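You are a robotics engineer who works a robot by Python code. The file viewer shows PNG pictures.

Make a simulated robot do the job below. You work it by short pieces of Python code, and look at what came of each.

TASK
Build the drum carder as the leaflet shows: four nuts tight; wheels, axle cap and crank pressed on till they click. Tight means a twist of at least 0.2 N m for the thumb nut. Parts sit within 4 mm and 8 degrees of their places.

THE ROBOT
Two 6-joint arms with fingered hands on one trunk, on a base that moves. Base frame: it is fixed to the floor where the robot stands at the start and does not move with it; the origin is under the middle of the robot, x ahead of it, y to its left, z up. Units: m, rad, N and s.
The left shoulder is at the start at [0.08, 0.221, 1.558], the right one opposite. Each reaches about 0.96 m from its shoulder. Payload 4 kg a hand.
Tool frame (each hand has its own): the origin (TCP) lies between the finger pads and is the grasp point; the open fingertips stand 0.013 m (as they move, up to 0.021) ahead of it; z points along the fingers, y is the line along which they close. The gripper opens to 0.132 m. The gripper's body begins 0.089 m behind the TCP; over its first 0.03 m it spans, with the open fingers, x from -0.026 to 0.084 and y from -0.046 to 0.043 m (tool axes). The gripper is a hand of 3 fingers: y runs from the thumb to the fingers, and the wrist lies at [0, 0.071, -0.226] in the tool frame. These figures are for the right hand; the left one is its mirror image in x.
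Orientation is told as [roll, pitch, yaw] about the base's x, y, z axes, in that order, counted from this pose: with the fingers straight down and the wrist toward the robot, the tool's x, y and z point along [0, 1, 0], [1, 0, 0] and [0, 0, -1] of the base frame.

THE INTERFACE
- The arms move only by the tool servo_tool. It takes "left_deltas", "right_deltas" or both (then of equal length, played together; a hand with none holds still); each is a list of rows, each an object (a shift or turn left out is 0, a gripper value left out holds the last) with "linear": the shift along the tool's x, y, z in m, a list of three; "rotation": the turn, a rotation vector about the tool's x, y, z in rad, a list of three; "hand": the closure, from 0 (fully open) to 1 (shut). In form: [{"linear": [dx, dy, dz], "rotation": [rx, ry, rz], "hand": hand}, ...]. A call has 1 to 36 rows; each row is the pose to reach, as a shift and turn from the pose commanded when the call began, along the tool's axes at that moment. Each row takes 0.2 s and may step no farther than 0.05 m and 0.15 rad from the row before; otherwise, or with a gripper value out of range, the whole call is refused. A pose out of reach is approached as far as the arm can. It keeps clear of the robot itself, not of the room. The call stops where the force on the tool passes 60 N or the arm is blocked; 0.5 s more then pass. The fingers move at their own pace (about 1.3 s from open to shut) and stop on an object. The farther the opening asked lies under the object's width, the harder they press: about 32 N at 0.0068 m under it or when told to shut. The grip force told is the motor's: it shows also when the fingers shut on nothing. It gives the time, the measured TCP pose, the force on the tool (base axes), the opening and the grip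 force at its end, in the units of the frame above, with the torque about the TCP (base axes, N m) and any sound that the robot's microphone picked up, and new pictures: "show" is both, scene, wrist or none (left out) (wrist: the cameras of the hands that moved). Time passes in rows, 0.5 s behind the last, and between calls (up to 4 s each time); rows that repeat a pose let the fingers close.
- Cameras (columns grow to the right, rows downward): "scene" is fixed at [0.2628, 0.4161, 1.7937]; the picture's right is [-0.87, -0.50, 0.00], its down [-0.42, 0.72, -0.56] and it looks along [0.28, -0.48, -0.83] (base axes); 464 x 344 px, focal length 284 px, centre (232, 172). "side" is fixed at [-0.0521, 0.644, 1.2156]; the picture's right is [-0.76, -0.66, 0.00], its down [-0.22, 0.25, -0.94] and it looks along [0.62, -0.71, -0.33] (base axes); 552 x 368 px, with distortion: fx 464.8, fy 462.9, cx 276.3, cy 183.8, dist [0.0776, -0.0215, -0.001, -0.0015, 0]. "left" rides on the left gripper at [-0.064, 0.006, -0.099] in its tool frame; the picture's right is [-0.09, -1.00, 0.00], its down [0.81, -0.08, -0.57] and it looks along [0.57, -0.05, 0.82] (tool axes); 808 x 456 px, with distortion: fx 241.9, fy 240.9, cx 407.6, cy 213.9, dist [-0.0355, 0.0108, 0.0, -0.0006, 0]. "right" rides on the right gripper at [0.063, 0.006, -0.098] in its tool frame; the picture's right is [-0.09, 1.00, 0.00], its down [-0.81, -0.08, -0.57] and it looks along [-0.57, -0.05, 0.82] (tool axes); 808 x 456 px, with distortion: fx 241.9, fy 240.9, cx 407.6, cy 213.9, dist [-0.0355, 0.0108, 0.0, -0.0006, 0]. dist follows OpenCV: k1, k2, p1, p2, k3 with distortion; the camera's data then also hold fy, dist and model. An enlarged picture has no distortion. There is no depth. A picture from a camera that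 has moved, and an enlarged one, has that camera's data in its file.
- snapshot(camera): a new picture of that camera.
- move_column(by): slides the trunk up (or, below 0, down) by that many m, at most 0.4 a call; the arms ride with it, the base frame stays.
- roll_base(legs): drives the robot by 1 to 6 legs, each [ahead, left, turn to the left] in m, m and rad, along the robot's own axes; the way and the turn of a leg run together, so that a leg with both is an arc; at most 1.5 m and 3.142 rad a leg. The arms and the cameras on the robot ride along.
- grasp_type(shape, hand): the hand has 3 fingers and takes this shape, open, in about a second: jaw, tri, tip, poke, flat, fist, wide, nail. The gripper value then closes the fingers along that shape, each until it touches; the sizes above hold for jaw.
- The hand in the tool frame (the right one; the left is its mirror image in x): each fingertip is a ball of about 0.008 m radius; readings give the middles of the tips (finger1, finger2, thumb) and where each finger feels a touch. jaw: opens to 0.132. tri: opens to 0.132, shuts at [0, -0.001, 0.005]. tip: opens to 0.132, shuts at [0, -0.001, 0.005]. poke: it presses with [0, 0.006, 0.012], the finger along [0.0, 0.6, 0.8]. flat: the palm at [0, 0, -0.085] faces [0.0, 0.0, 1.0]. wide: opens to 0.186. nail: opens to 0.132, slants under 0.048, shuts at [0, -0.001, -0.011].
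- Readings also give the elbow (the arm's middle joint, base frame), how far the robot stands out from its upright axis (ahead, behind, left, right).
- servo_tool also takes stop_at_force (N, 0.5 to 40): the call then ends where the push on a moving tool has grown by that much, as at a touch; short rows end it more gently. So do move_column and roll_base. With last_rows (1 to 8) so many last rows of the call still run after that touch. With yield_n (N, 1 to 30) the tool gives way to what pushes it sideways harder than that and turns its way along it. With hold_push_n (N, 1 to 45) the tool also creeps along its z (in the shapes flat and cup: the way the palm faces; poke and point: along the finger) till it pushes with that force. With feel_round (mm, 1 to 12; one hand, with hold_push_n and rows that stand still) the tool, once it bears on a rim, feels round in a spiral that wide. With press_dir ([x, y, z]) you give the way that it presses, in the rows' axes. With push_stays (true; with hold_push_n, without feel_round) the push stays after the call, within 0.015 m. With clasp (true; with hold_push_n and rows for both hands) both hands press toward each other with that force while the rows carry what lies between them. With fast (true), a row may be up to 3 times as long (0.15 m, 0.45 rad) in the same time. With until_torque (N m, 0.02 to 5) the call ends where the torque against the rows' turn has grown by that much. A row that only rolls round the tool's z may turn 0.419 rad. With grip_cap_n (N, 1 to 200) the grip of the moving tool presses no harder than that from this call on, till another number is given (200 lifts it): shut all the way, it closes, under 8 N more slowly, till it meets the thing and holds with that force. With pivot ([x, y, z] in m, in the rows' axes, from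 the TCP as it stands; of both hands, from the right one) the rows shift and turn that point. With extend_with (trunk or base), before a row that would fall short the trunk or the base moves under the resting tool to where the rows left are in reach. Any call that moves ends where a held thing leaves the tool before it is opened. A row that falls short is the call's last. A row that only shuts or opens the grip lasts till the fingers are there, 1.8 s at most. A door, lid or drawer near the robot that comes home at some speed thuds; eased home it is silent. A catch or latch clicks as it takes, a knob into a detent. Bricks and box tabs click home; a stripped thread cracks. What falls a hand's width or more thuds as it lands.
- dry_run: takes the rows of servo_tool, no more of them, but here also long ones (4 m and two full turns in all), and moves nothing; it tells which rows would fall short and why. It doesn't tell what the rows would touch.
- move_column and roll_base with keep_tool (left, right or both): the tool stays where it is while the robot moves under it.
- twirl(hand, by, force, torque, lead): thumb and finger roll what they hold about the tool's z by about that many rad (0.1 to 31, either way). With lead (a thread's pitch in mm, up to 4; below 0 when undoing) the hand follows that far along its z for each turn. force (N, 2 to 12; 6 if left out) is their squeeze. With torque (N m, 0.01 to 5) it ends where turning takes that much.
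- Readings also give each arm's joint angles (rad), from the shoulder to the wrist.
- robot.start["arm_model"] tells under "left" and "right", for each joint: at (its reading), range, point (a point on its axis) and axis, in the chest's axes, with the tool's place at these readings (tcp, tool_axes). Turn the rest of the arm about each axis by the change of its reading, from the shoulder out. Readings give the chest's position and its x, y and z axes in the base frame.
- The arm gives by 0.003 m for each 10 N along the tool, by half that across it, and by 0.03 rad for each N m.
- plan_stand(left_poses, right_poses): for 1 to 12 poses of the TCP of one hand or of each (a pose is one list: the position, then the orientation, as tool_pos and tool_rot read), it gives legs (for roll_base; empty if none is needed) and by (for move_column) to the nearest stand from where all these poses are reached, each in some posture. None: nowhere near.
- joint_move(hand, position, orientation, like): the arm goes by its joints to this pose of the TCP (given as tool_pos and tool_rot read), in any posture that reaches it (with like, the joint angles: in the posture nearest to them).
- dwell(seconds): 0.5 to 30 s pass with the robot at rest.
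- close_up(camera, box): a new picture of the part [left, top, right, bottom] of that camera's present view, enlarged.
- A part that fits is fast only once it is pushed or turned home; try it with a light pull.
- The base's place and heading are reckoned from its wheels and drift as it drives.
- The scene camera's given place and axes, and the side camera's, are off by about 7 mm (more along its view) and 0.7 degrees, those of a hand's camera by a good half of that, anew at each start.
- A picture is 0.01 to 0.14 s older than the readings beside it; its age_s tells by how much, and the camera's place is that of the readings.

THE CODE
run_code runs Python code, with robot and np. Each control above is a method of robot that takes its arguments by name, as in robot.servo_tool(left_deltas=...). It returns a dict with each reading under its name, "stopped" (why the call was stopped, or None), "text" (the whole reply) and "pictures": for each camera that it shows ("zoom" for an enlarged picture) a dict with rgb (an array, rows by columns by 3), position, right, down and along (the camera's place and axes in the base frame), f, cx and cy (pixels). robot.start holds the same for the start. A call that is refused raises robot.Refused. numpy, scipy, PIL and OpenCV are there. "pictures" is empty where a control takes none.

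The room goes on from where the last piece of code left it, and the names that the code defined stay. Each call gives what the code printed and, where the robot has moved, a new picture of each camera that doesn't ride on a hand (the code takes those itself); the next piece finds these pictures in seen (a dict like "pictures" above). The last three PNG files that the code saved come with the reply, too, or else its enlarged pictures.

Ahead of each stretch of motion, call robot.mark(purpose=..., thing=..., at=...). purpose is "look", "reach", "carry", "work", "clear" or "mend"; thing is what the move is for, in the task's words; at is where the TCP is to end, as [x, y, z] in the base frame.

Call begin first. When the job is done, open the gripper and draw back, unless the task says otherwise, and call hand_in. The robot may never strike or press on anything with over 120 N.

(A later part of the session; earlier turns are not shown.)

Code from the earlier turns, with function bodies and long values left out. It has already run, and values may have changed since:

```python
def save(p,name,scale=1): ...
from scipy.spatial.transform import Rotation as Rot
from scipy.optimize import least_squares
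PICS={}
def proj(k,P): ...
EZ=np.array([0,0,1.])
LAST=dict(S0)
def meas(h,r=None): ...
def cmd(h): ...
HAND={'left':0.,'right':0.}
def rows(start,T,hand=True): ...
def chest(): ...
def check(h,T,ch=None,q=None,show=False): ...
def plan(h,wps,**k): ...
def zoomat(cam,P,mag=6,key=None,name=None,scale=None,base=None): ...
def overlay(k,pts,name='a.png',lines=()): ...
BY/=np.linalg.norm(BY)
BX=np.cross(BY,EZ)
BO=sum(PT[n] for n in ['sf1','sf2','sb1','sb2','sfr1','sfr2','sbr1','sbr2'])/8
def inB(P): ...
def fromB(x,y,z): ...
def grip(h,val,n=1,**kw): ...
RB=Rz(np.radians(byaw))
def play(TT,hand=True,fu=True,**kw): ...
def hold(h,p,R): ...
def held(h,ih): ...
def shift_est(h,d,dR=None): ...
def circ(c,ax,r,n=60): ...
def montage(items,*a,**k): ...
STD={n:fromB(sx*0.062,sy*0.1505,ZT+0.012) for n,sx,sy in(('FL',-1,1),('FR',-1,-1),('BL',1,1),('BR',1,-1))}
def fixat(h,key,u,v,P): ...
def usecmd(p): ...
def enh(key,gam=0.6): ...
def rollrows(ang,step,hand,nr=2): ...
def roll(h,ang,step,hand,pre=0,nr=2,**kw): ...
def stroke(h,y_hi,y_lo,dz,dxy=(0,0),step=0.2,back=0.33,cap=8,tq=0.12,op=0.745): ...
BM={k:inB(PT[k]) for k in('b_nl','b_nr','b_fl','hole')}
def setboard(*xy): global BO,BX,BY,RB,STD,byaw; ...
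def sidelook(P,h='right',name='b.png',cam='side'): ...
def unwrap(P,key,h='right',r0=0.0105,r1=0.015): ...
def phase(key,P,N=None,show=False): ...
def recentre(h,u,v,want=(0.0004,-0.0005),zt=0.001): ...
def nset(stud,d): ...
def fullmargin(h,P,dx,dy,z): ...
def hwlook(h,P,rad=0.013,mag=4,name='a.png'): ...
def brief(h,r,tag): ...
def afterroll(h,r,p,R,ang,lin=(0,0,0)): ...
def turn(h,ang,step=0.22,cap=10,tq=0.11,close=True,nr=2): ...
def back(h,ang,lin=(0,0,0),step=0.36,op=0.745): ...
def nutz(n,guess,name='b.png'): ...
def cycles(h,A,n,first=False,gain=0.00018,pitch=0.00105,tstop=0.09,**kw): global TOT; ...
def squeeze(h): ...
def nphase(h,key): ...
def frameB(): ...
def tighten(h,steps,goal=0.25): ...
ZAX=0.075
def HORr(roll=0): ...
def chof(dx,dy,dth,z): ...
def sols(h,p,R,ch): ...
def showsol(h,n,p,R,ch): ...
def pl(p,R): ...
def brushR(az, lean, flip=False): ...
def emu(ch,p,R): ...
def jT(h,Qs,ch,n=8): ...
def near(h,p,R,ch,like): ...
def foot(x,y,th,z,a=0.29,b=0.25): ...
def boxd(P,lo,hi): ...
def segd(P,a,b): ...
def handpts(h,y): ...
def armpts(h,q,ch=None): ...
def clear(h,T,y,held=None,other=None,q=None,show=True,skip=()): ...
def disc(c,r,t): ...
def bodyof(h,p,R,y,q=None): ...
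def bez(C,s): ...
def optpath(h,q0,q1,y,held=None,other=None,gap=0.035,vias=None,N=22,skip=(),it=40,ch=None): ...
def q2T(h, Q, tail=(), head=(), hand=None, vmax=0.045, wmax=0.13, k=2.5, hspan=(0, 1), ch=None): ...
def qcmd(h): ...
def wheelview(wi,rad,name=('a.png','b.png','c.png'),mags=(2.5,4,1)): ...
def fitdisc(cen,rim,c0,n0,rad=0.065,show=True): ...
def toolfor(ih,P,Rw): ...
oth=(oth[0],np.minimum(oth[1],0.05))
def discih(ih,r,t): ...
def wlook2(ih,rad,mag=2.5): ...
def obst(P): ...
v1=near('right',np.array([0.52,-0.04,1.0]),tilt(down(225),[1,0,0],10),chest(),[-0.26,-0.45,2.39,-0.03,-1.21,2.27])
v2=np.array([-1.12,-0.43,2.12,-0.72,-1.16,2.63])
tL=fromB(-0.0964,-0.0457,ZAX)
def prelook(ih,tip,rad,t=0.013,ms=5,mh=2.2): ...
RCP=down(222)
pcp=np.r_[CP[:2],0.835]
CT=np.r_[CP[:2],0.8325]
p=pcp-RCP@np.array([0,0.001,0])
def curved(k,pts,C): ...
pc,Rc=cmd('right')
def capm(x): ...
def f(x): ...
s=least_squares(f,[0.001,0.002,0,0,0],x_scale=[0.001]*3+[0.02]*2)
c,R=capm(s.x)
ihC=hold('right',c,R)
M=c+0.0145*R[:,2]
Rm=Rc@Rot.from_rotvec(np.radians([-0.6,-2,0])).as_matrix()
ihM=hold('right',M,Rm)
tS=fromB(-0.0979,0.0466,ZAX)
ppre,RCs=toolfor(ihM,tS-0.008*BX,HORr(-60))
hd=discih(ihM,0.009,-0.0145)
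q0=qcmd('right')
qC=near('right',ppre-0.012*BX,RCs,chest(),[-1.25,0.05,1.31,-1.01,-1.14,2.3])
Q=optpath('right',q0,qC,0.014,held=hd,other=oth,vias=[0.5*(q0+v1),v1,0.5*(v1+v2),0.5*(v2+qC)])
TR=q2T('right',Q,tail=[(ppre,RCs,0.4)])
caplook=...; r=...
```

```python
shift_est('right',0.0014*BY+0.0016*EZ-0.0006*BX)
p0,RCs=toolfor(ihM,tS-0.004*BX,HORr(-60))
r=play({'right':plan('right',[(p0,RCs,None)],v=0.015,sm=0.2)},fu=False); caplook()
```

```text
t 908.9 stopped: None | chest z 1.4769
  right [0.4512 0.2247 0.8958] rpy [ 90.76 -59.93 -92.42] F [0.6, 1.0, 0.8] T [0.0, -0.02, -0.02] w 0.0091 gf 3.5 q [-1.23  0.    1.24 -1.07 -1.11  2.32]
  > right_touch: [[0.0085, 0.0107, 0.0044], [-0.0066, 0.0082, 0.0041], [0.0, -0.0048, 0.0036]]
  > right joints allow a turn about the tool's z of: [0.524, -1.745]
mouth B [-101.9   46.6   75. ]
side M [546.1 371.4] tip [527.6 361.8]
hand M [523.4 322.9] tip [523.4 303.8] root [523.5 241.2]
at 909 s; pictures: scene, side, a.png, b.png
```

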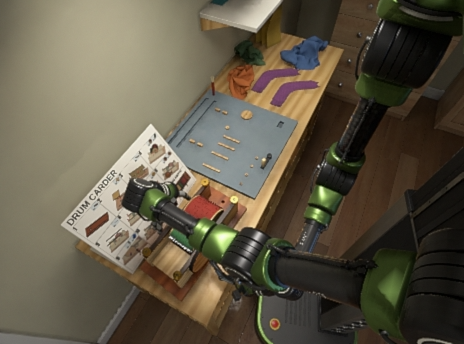

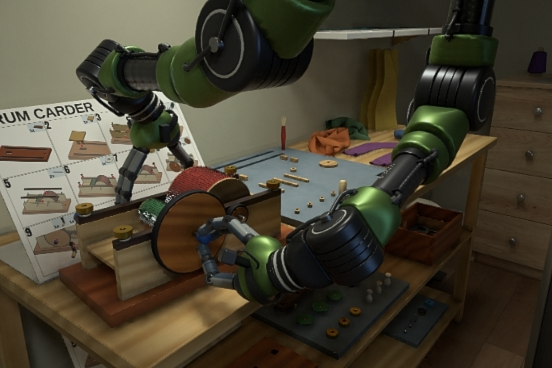

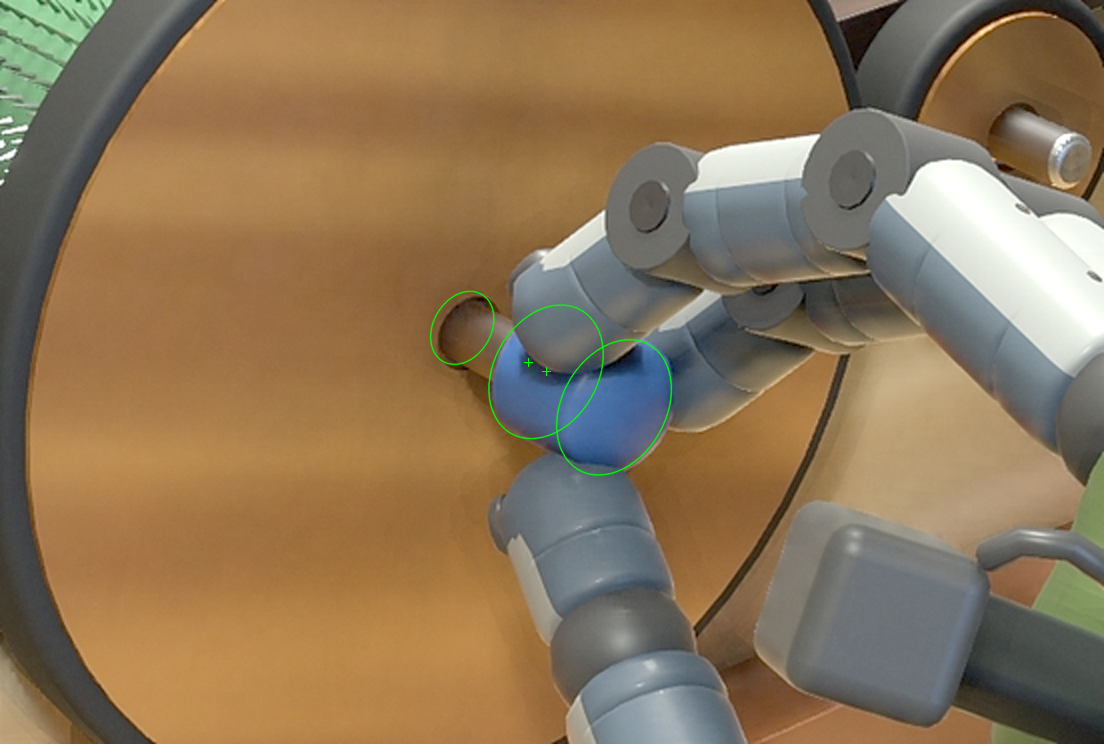

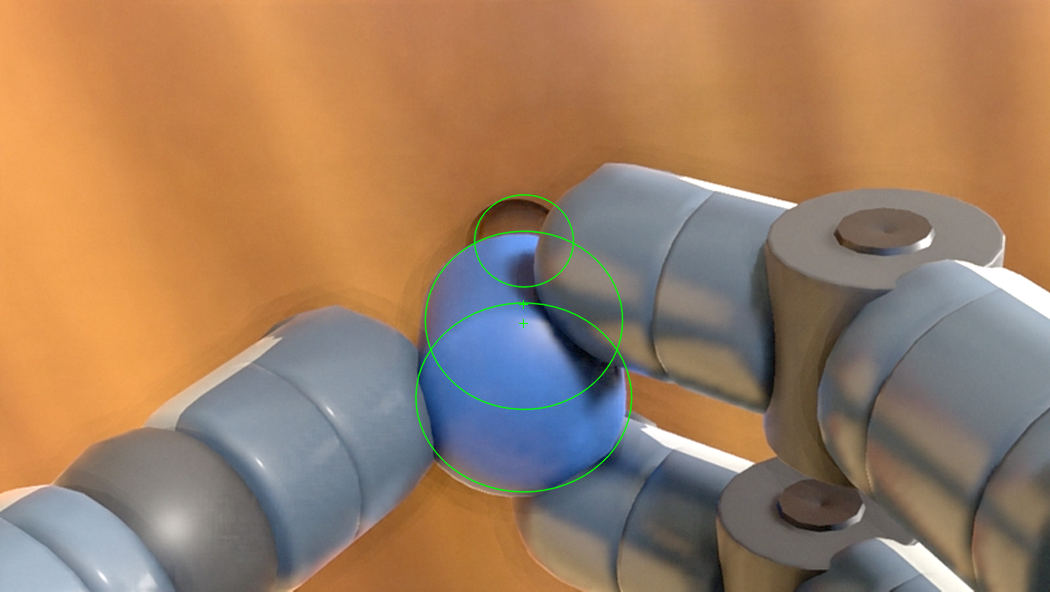

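```python
pc,Rc=cmd('right')
robot.mark(purpose='work',thing='axle cap',at=[float(x) for x in pc+0.018*BX])
r=play({'right':plan('right',[(pc+0.0155*BX,Rc,None,0.012)],sm=0.2)},fu=False,stop_at_force=2.5); print(LAST['right_fingertips']); caplook()
```

```text
t 910.9 stopped: None | chest z 1.4769
  right [0.4656 0.223  0.896 ] rpy [ 90.76 -59.93 -92.42] F [-0.7, 0.6, -1.0] T [0.02, 0.01, 0.0] w 0.009 gf 4.5 q [-1.19  0.    1.25 -1.07 -1.08  2.3 ]
  > right_touch: [[0.0067, 0.0097, 0.0035], [-0.0075, 0.0071, 0.0039], [0.0002, -0.0051, 0.0029]]
  > right joints allow a turn about the tool's z of: [0.524, -1.745]
[[0.0124, 0.015, 0.0052], [-0.0124, 0.0099, 0.0054], [0.0, -0.0113, 0.0044]]
mouth B [-86.4  46.6  75. ]
side M [475.4 334.4] tip [527.6 361.8]
hand M [530.2 257.6] tip [530.1 318.2] root [530.2 243.2]
at 911 s; pictures: scene, side, a.png, b.png
```

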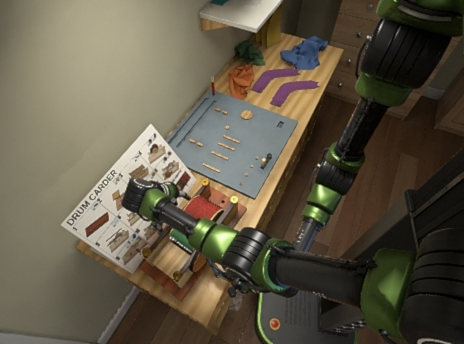

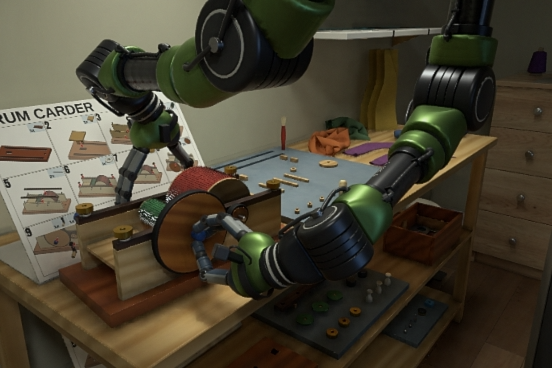

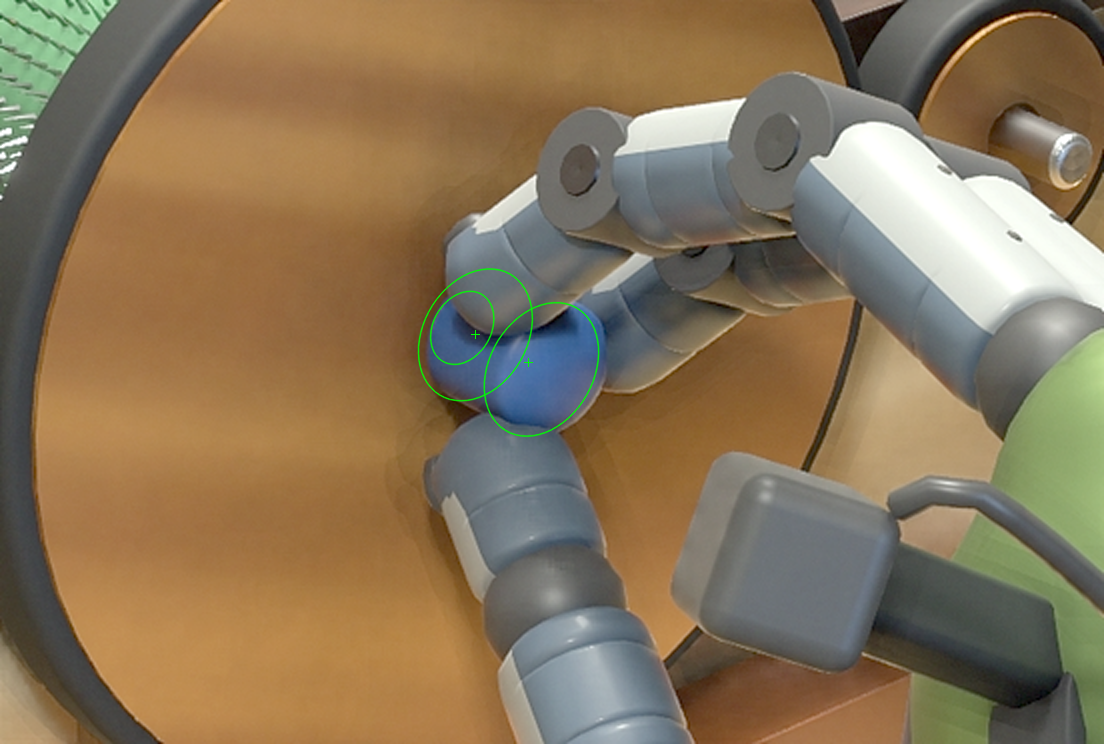

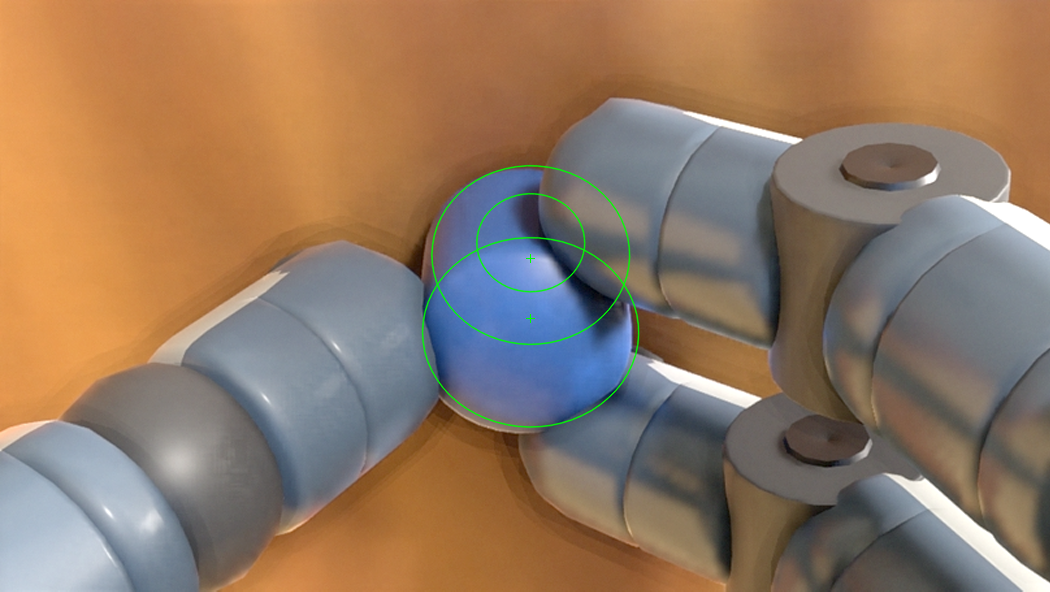

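```python
r=grip('right',1.0,n=4,grip_cap_n=13)
pc,Rc=cmd('right')
r=play({'right':plan('right',[(pc+0.012*BX,Rc,None,0.008)],sm=0.2)},fu=False,stop_at_force=7); print(LAST['right_fingertips']); caplook()
```

```text
t 911.7 stopped: None | chest z 1.4769
  right [0.4657 0.2233 0.8961] rpy [ 90.7  -59.87 -92.31] F [1.3, -0.2, -0.3] T [0.01, 0.03, 0.0] w 0.0084 gf 8.9 q [-1.19  0.    1.25 -1.07 -1.08  2.3 ]
  > left_mean force: [-0.17, -0.25, -0.02]
  > right_mean force: [-0.24, 0.22, -0.28]
  > right_touch: [[0.0079, 0.0097, 0.0024], [-0.0066, 0.0074, 0.0053], [-0.0001, -0.0047, 0.0024]]
  > right joints allow a turn about the tool's z of: [0.524, -1.745]
  tips [[0.0125, 0.0131, 0.004], [-0.0123, 0.0085, 0.0048], [-0.0004, -0.0107, 0.0048]]
t 914.0 stopped: None | chest z 1.4754
  right [0.4766 0.2234 0.8951] rpy [ 90.87 -59.87 -92.36] F [-3.2, 0.9, -0.7] T [0.01, -0.03, -0.02] w 0.0064 gf 12.8 q [-1.16  0.    1.24 -1.08 -1.05  2.28]
  > right_touch: [[0.0074, 0.0088, 0.0071], [-0.0082, 0.0032, 0.0091], [-0.0014, -0.0026, 0.0031]]
  > right joints allow a turn about the tool's z of: [0.524, -1.745]
  > heard: pop
[[0.0124, 0.0092, 0.003], [-0.0115, 0.004, 0.0015], [0.0003, -0.0062, 0.0011]]
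mouth B [-74.4  46.6  75. ]
side M [422.  306.5] tip [527.6 361.8]
hand M [507.  172.7] tip [506.7 306.6] root [506.9 219.4]
at 914 s; pictures: scene, side, a.png, b.png
```

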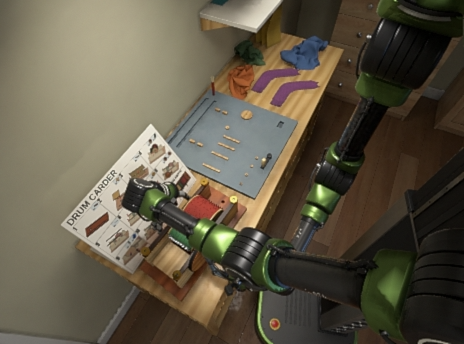

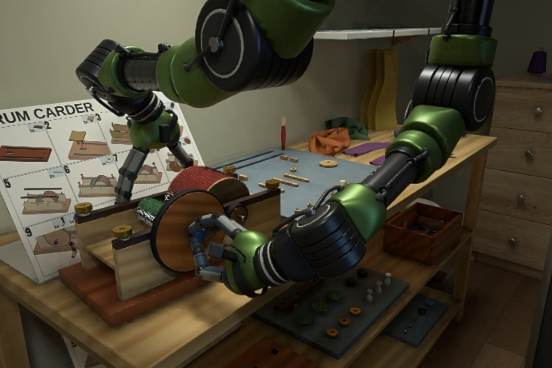

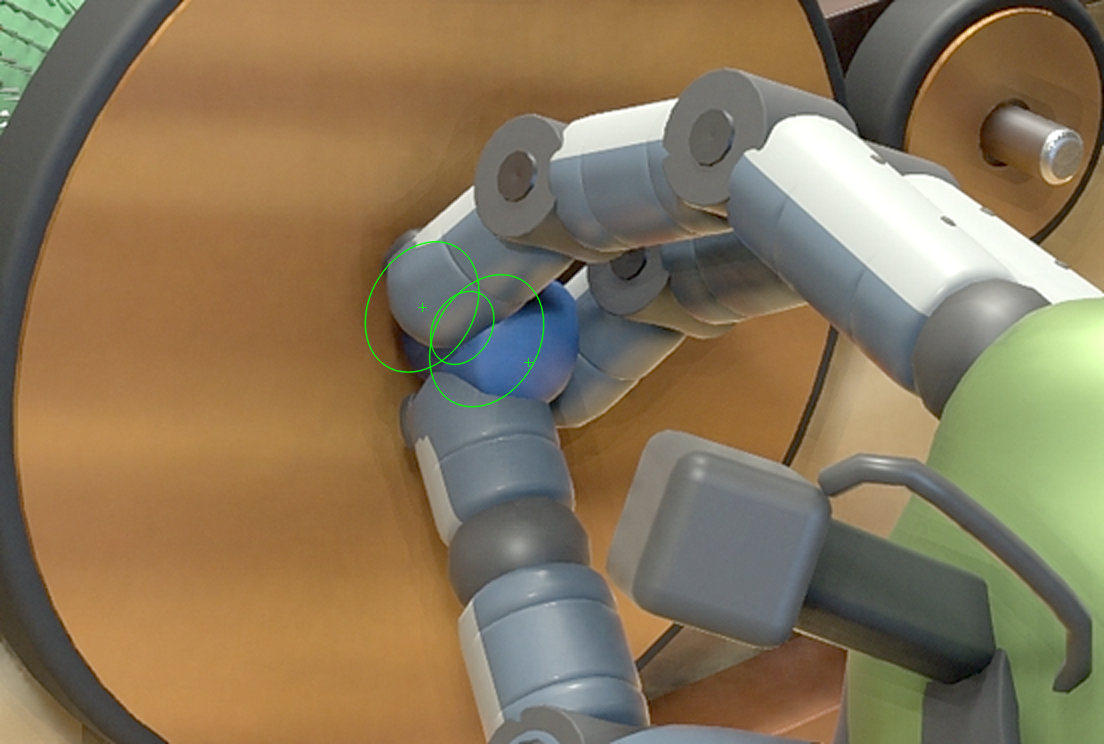

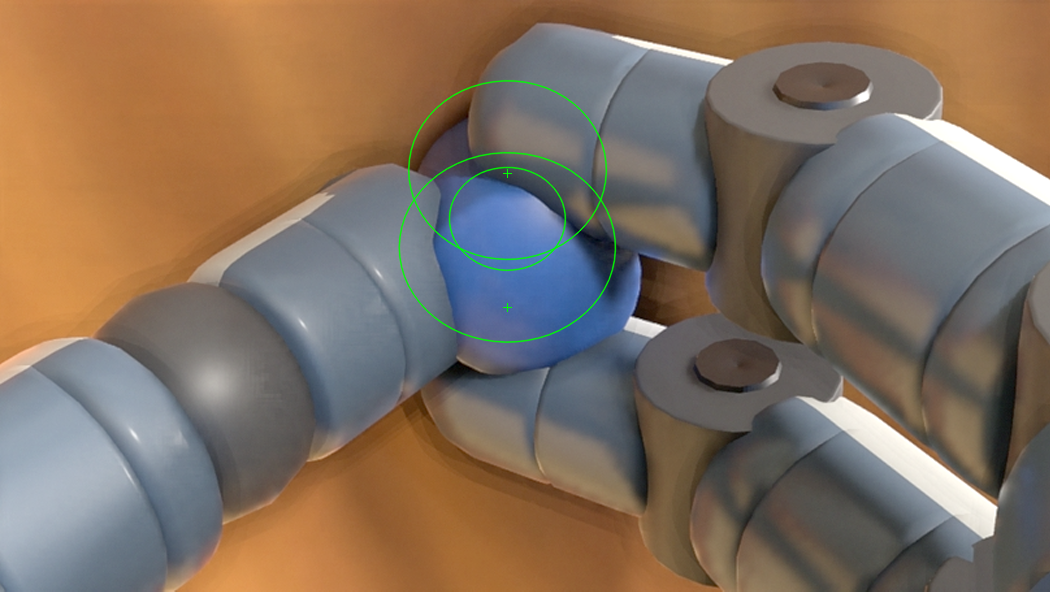

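```python
pc,Rc=cmd('right')
r=play({'right':plan('right',[(pc-0.014*BX,Rc,None,0.01)],sm=0.2)},fu=False,stop_at_force=6); print(LAST['right_fingertips']); caplook()
```

```text
t 915.9 stopped: None | chest z 1.4748
  right [0.4649 0.224  0.8952] rpy [ 90.64 -59.87 -92.36] F [1.7, 0.9, -2.7] T [0.02, -0.01, 0.02] w 0.0063 gf 13.1 q [-1.19  0.    1.24 -1.07 -1.08  2.3 ]
  > right_touch: [[0.0077, 0.0098, 0.0059], [-0.0077, 0.0071, 0.0068], [0.0001, -0.0017, 0.0015]]
  > right joints allow a turn about the tool's z of: [0.524, -1.745]
[[0.0118, 0.0084, 0.0033], [-0.0115, 0.004, 0.0015], [0.0002, -0.0058, 0.0012]]
mouth B [-88.4  46.6  75. ]
side M [484.4 339.1] tip [527.6 361.8]
hand M [526.6 244.6] tip [526.4 294. ] root [526.6 220.8]
at 916 s; pictures: scene, side, a.png, b.png
```

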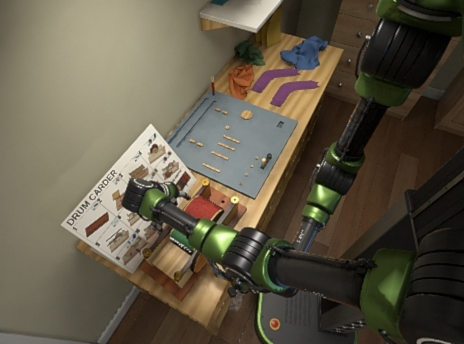

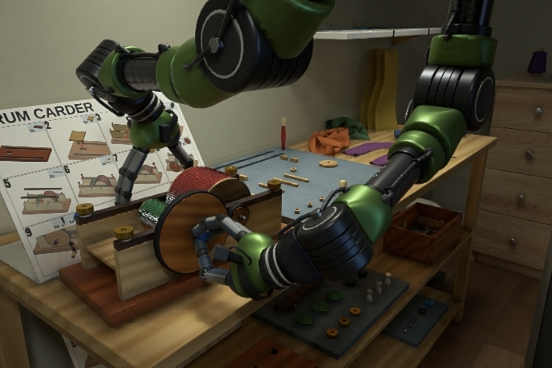

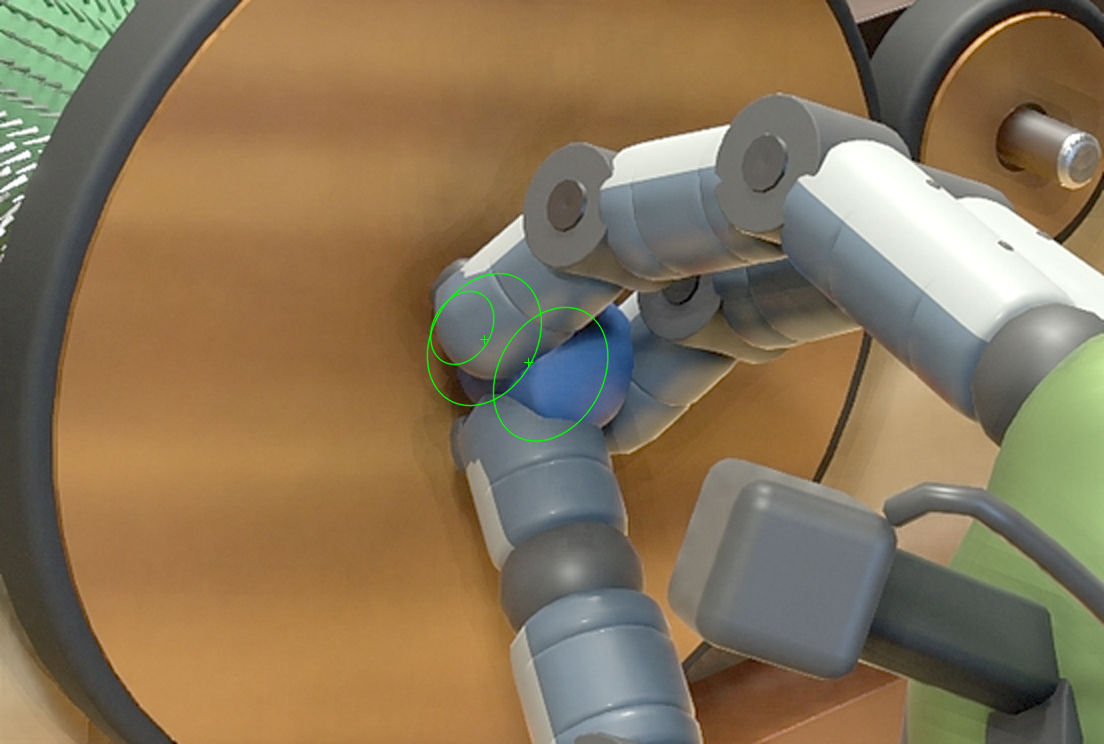

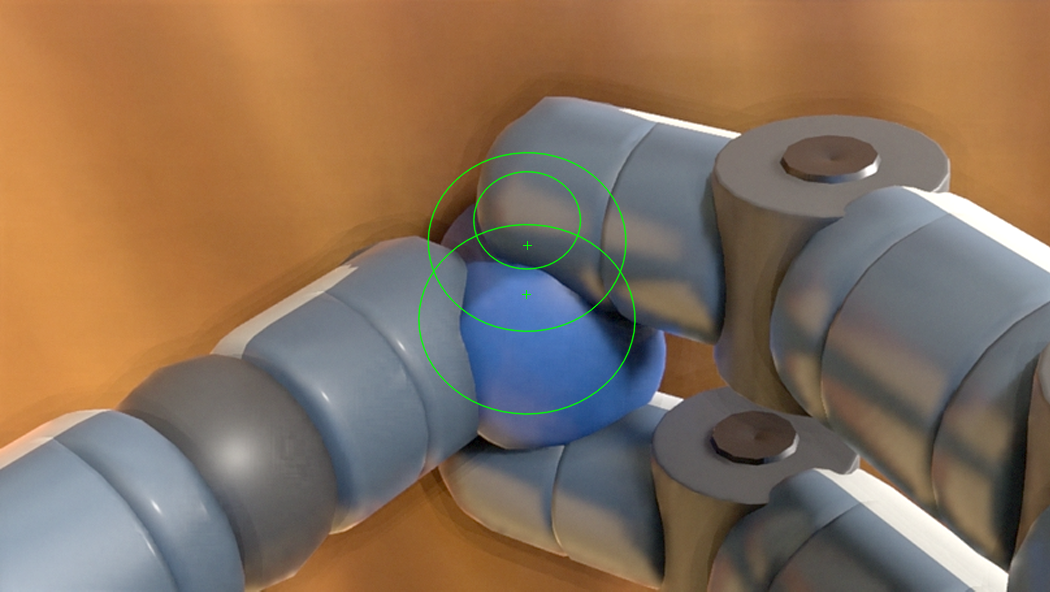

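```python
pc,Rc=cmd('right')
r=play({'right':[(pc,Rc,0.74),(pc,Rc,0.74)]},fu=False); print(LAST['right_fingertips']); caplook()
z=zoomat('side',tS,mag=6,key='sw',scale=2); enh('sw',0.5); save(PICS['sw'],'c.png',2)
```

```text
t 917.1 stopped: None | chest z 1.4748
  right [0.4645 0.2243 0.8955] rpy [ 90.64 -59.87 -92.36] F [-0.8, 0.1, 0.0] T [0.0, 0.01, 0.0] w 0.0351 gf 0.0 q [-1.19  0.    1.24 -1.07 -1.08  2.3 ]
  > left_mean force: [-0.08, -0.11, -0.01]
  > right_mean force: [0.48, 0.03, -1.12]
  > right joints allow a turn about the tool's z of: [0.524, -1.745]
[[0.0117, 0.0262, 0.0054], [-0.0116, 0.0266, 0.0048], [-0.0003, -0.0257, 0.0036]]
mouth B [-88.4  46.6  75. ]
side M [484.4 339.1] tip [527.6 361.8]
hand M [526.6 244.5] tip [526.4 293.9] root [526.6 220.7]
at 917 s; pictures: scene, side, a.png, b.png, c.png
```

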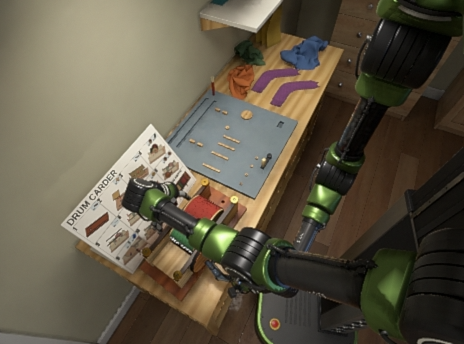

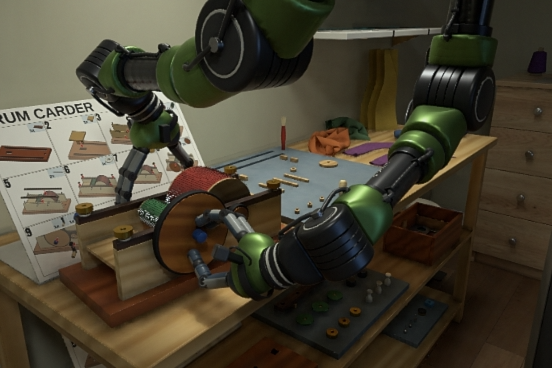

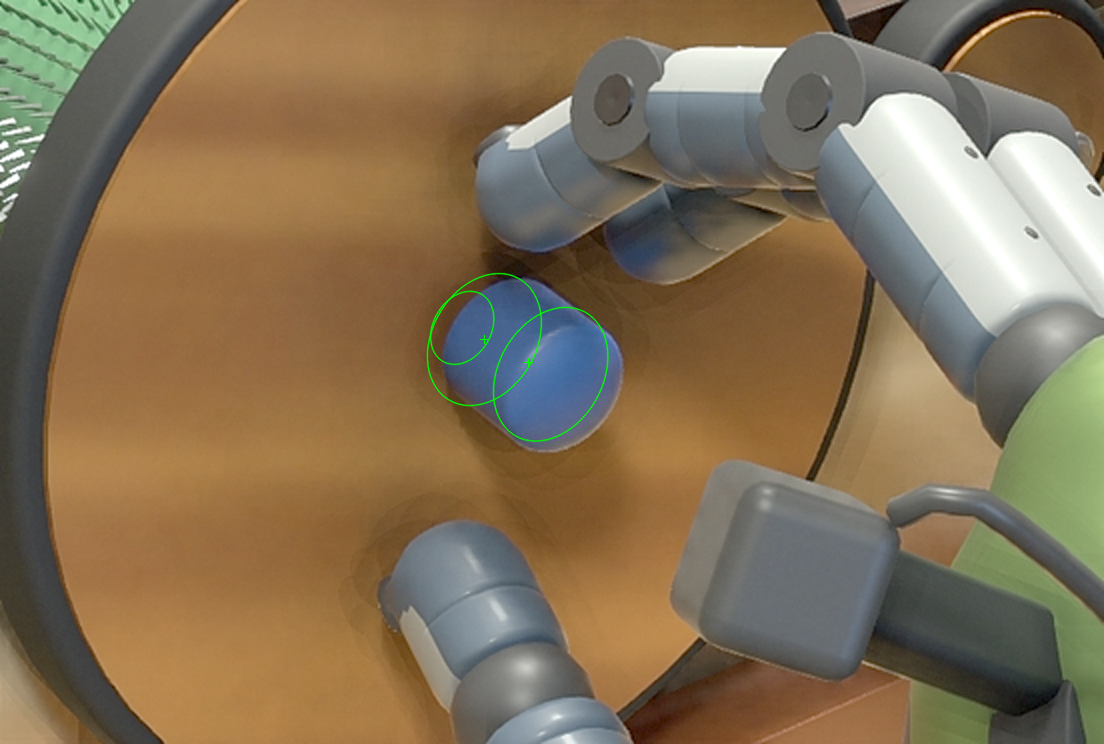

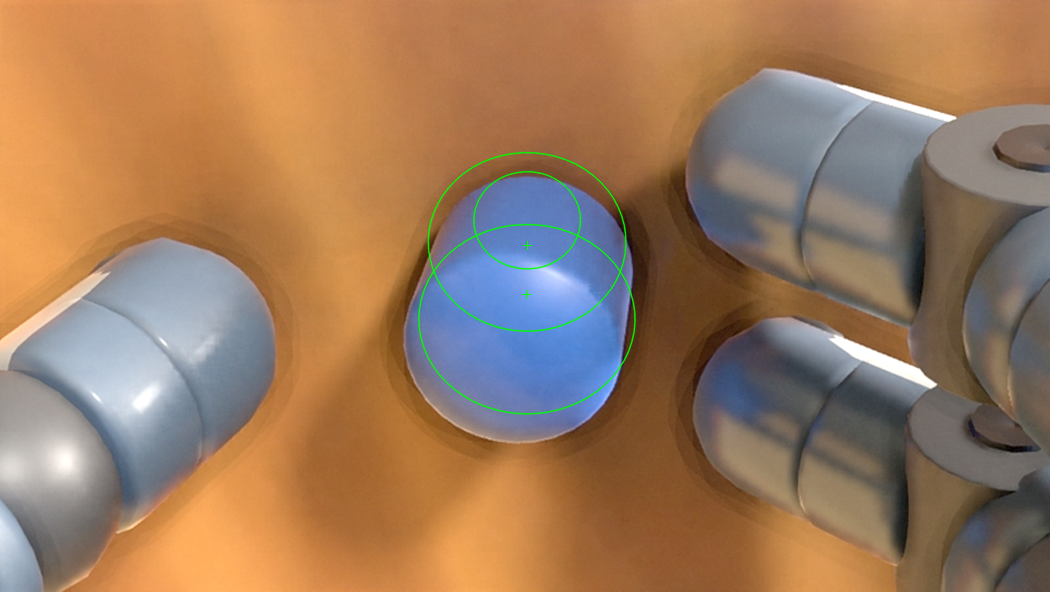

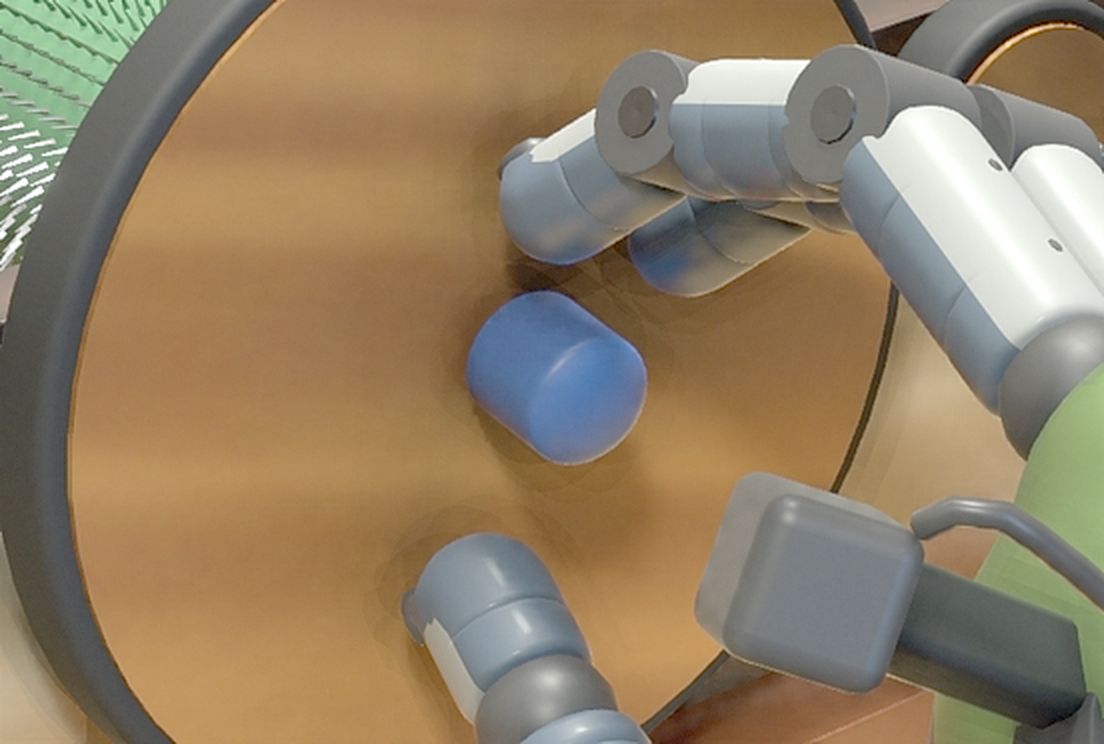

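```python
pc,Rc=cmd('right'); p=pc+Rc@np.array([0.0013,0.0003,-0.0045])
robot.mark(purpose='work',thing='axle cap',at=[float(x) for x in p-0.011*BX])
r=play({'right':[((p+pc)/2,Rc,0.77),(p,Rc,0.79),(p,Rc,1.0),(p,Rc,1.0),(p,Rc,1.0)]},fu=False,grip_cap_n=7); print(LAST['right_fingertips'])
r=play({'right':plan('right',[(p-0.013*BX,Rc,None,0.018)],sm=0.2)},fu=False,stop_at_force=4); print(LAST['right_fingertips']); caplook()
```

```text
t 919.5 stopped: None | chest z 1.4748
  right [0.4596 0.2256 0.8969] rpy [ 90.64 -59.87 -92.36] F [-0.1, 0.6, 0.4] T [-0.02, -0.04, 0.0] w 0.0094 gf 6.9 q [-1.2   0.    1.24 -1.07 -1.09  2.3 ]
  > left_mean force: [-0.4, 0.04, 0.35]
  > right_mean force: [0.05, -0.09, 0.2]
  > right_touch: [[0.007, 0.007, 0.0056], [-0.0071, 0.0095, 0.0054], [-0.0006, -0.0066, 0.0046]]
  > right joints allow a turn about the tool's z of: [0.524, -1.745]
[[0.0115, 0.0118, 0.0045], [-0.0122, 0.0131, 0.0054], [-0.0004, -0.0122, 0.0042]]
t 921.0 stopped: None | chest z 1.4748
  right [0.4471 0.2256 0.8962] rpy [ 90.64 -59.87 -92.36] F [0.0, 0.0, -0.4] T [0.01, -0.01, -0.03] w 0.0093 gf 6.9 q [-1.24  0.01  1.24 -1.07 -1.12  2.32]
  > right_touch: [[0.0068, 0.0072, 0.006], [-0.0073, 0.009, 0.0048], [0.0004, -0.006, 0.0048]]
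  > right joints allow a turn about the tool's z of: [0.524, -1.745]
[[0.0115, 0.0118, 0.0045], [-0.0122, 0.0131, 0.0054], [-0.0004, -0.0122, 0.0042]]
mouth B [-105.9   47.4   75.9]
side M [559.3 377. ] tip [527.6 361.8]
hand M [520.2 312.9] tip [517.7 286.7] root [518.  226.8]
at 921 s; pictures: scene, side, a.png, b.png
```

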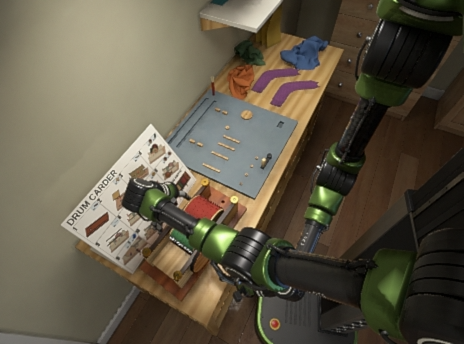

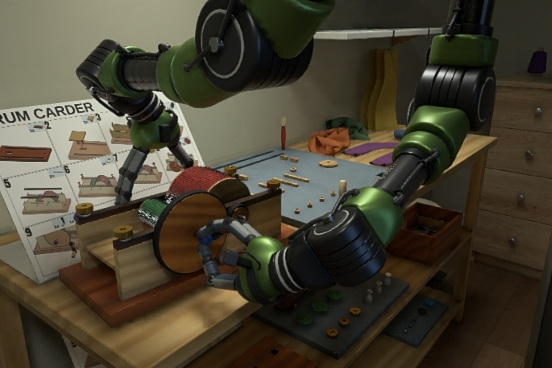

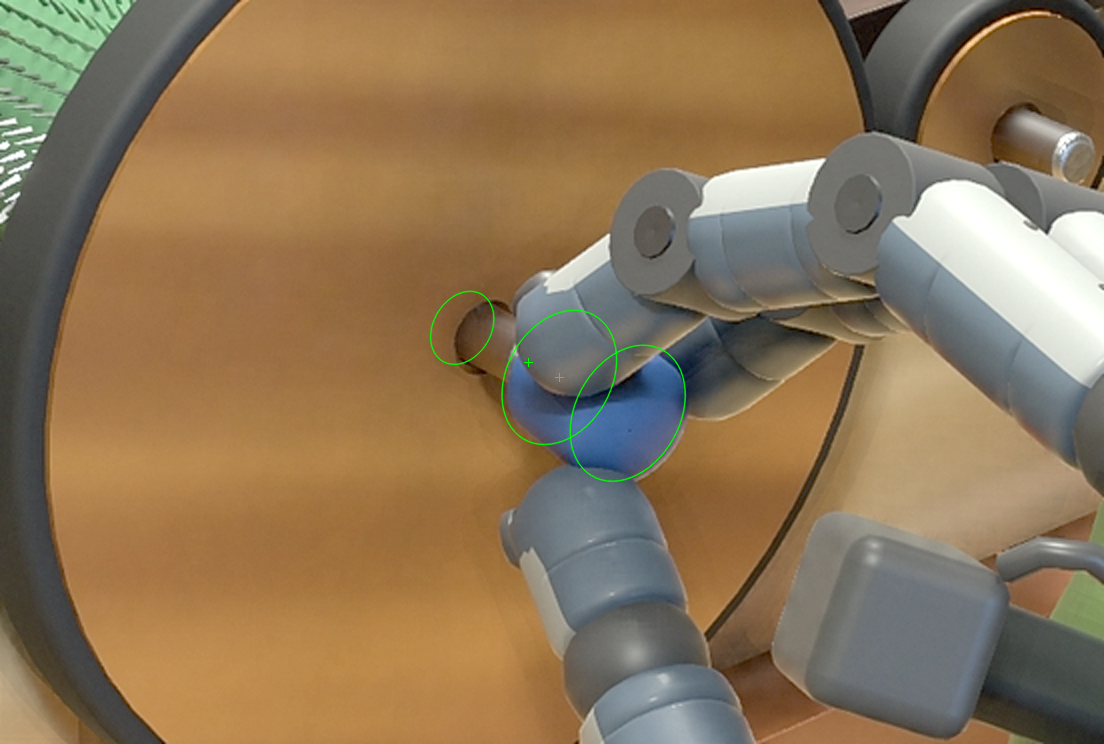

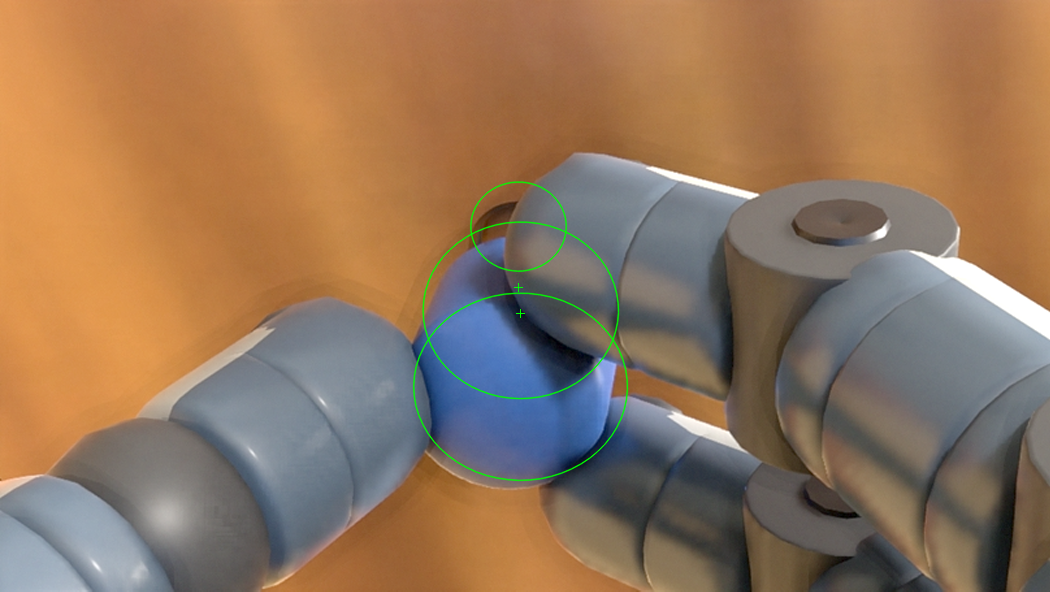

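```python
import inspect
print(cmd('right')); print(meas('right'))
print(HAND)
caplook()
```

```text
(array([0.4473, 0.2257, 0.8972]), array([[ 0.0248, -0.024 ,  0.9994],
       [ 0.8658, -0.4993, -0.0335],
       [ 0.4999,  0.8661,  0.0084]]))
(array([0.4471, 0.2256, 0.8962]), array([[ 0.0245, -0.0207,  0.9995],
       [ 0.8646, -0.5015, -0.0316],
       [ 0.5019,  0.8649,  0.0056]]))
{'left': 0.0, 'right': 1.0}
mouth B [-105.9   47.4   75.9]
side M [559.3 377. ] tip [527.6 361.8]
hand M [526.3 322.8] tip [523.8 296.3] root [524.1 235.9]
at 921 s; pictures: a.png, b.png
```

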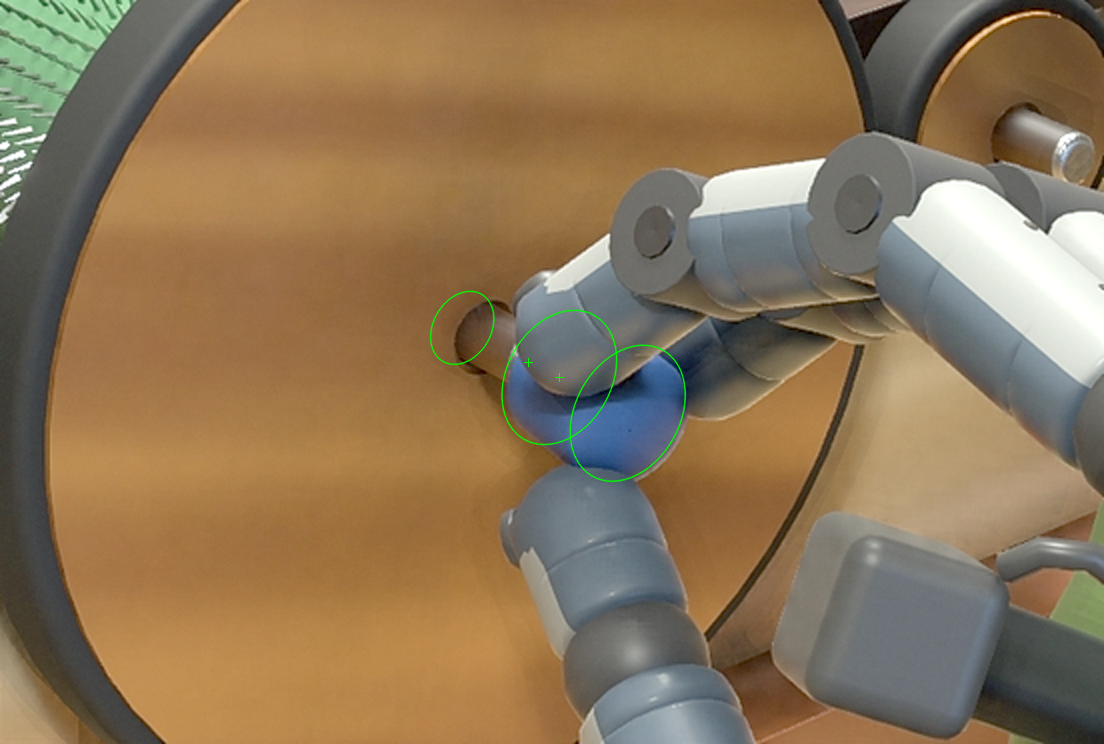

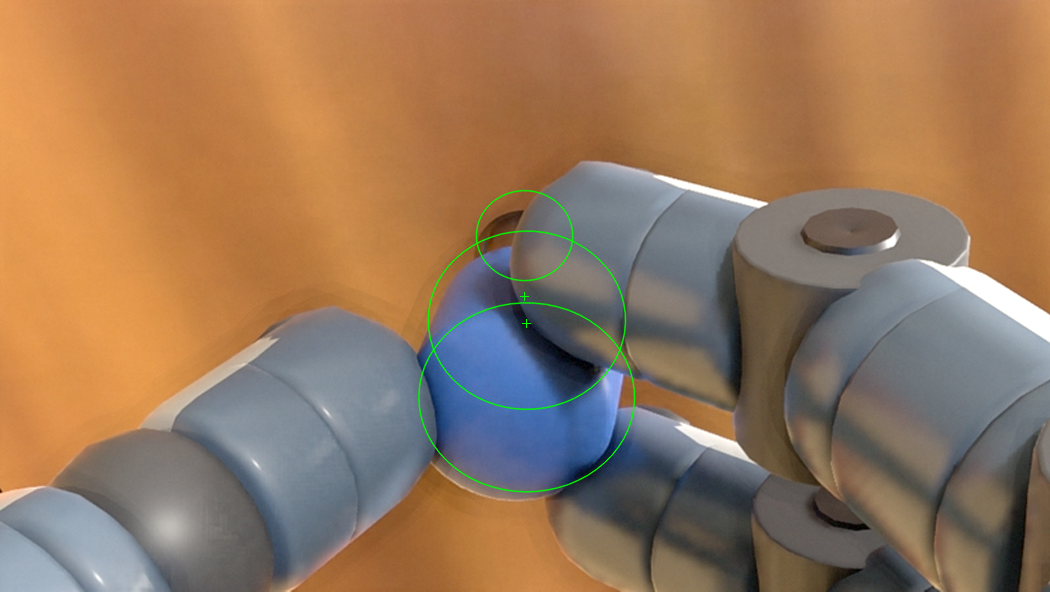

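```python
p,R=cmd('right'); g=p+0.016*BX
robot.mark(purpose='mend',thing='axle cap',at=list(map(float,g)))
T=plan('right',[(g,R)],v=0.015,sm=0.2)
r=play({'right':T},stop_at_force=2.5); print(LAST['right_fingertips']); caplook()
```

```text
t 922.9 stopped: None | chest z 1.4753
  right [0.463  0.2258 0.8976] rpy [ 90.64 -59.87 -92.36] F [-1.2, 0.2, -0.9] T [0.03, 0.03, 0.0] w 0.0091 gf 6.8 q [-1.2   0.    1.25 -1.07 -1.09  2.3 ]
  > right_touch: [[0.0066, 0.0076, 0.0047], [-0.0068, 0.0093, 0.0042], [0.0008, -0.0061, 0.0057]]
  > right joints allow a turn about the tool's z of: [0.524, -1.745]
[[0.0123, 0.0112, 0.0054], [-0.0122, 0.0131, 0.0054], [-0.0004, -0.0122, 0.0042]]
mouth B [-90.   47.6  75.9]
side M [484.7 338.7] tip [527.6 361.8]
hand M [533.3 244.7] tip [530.9 299.3] root [531.3 226.7]
at 923 s; pictures: scene, side, a.png, b.png
```

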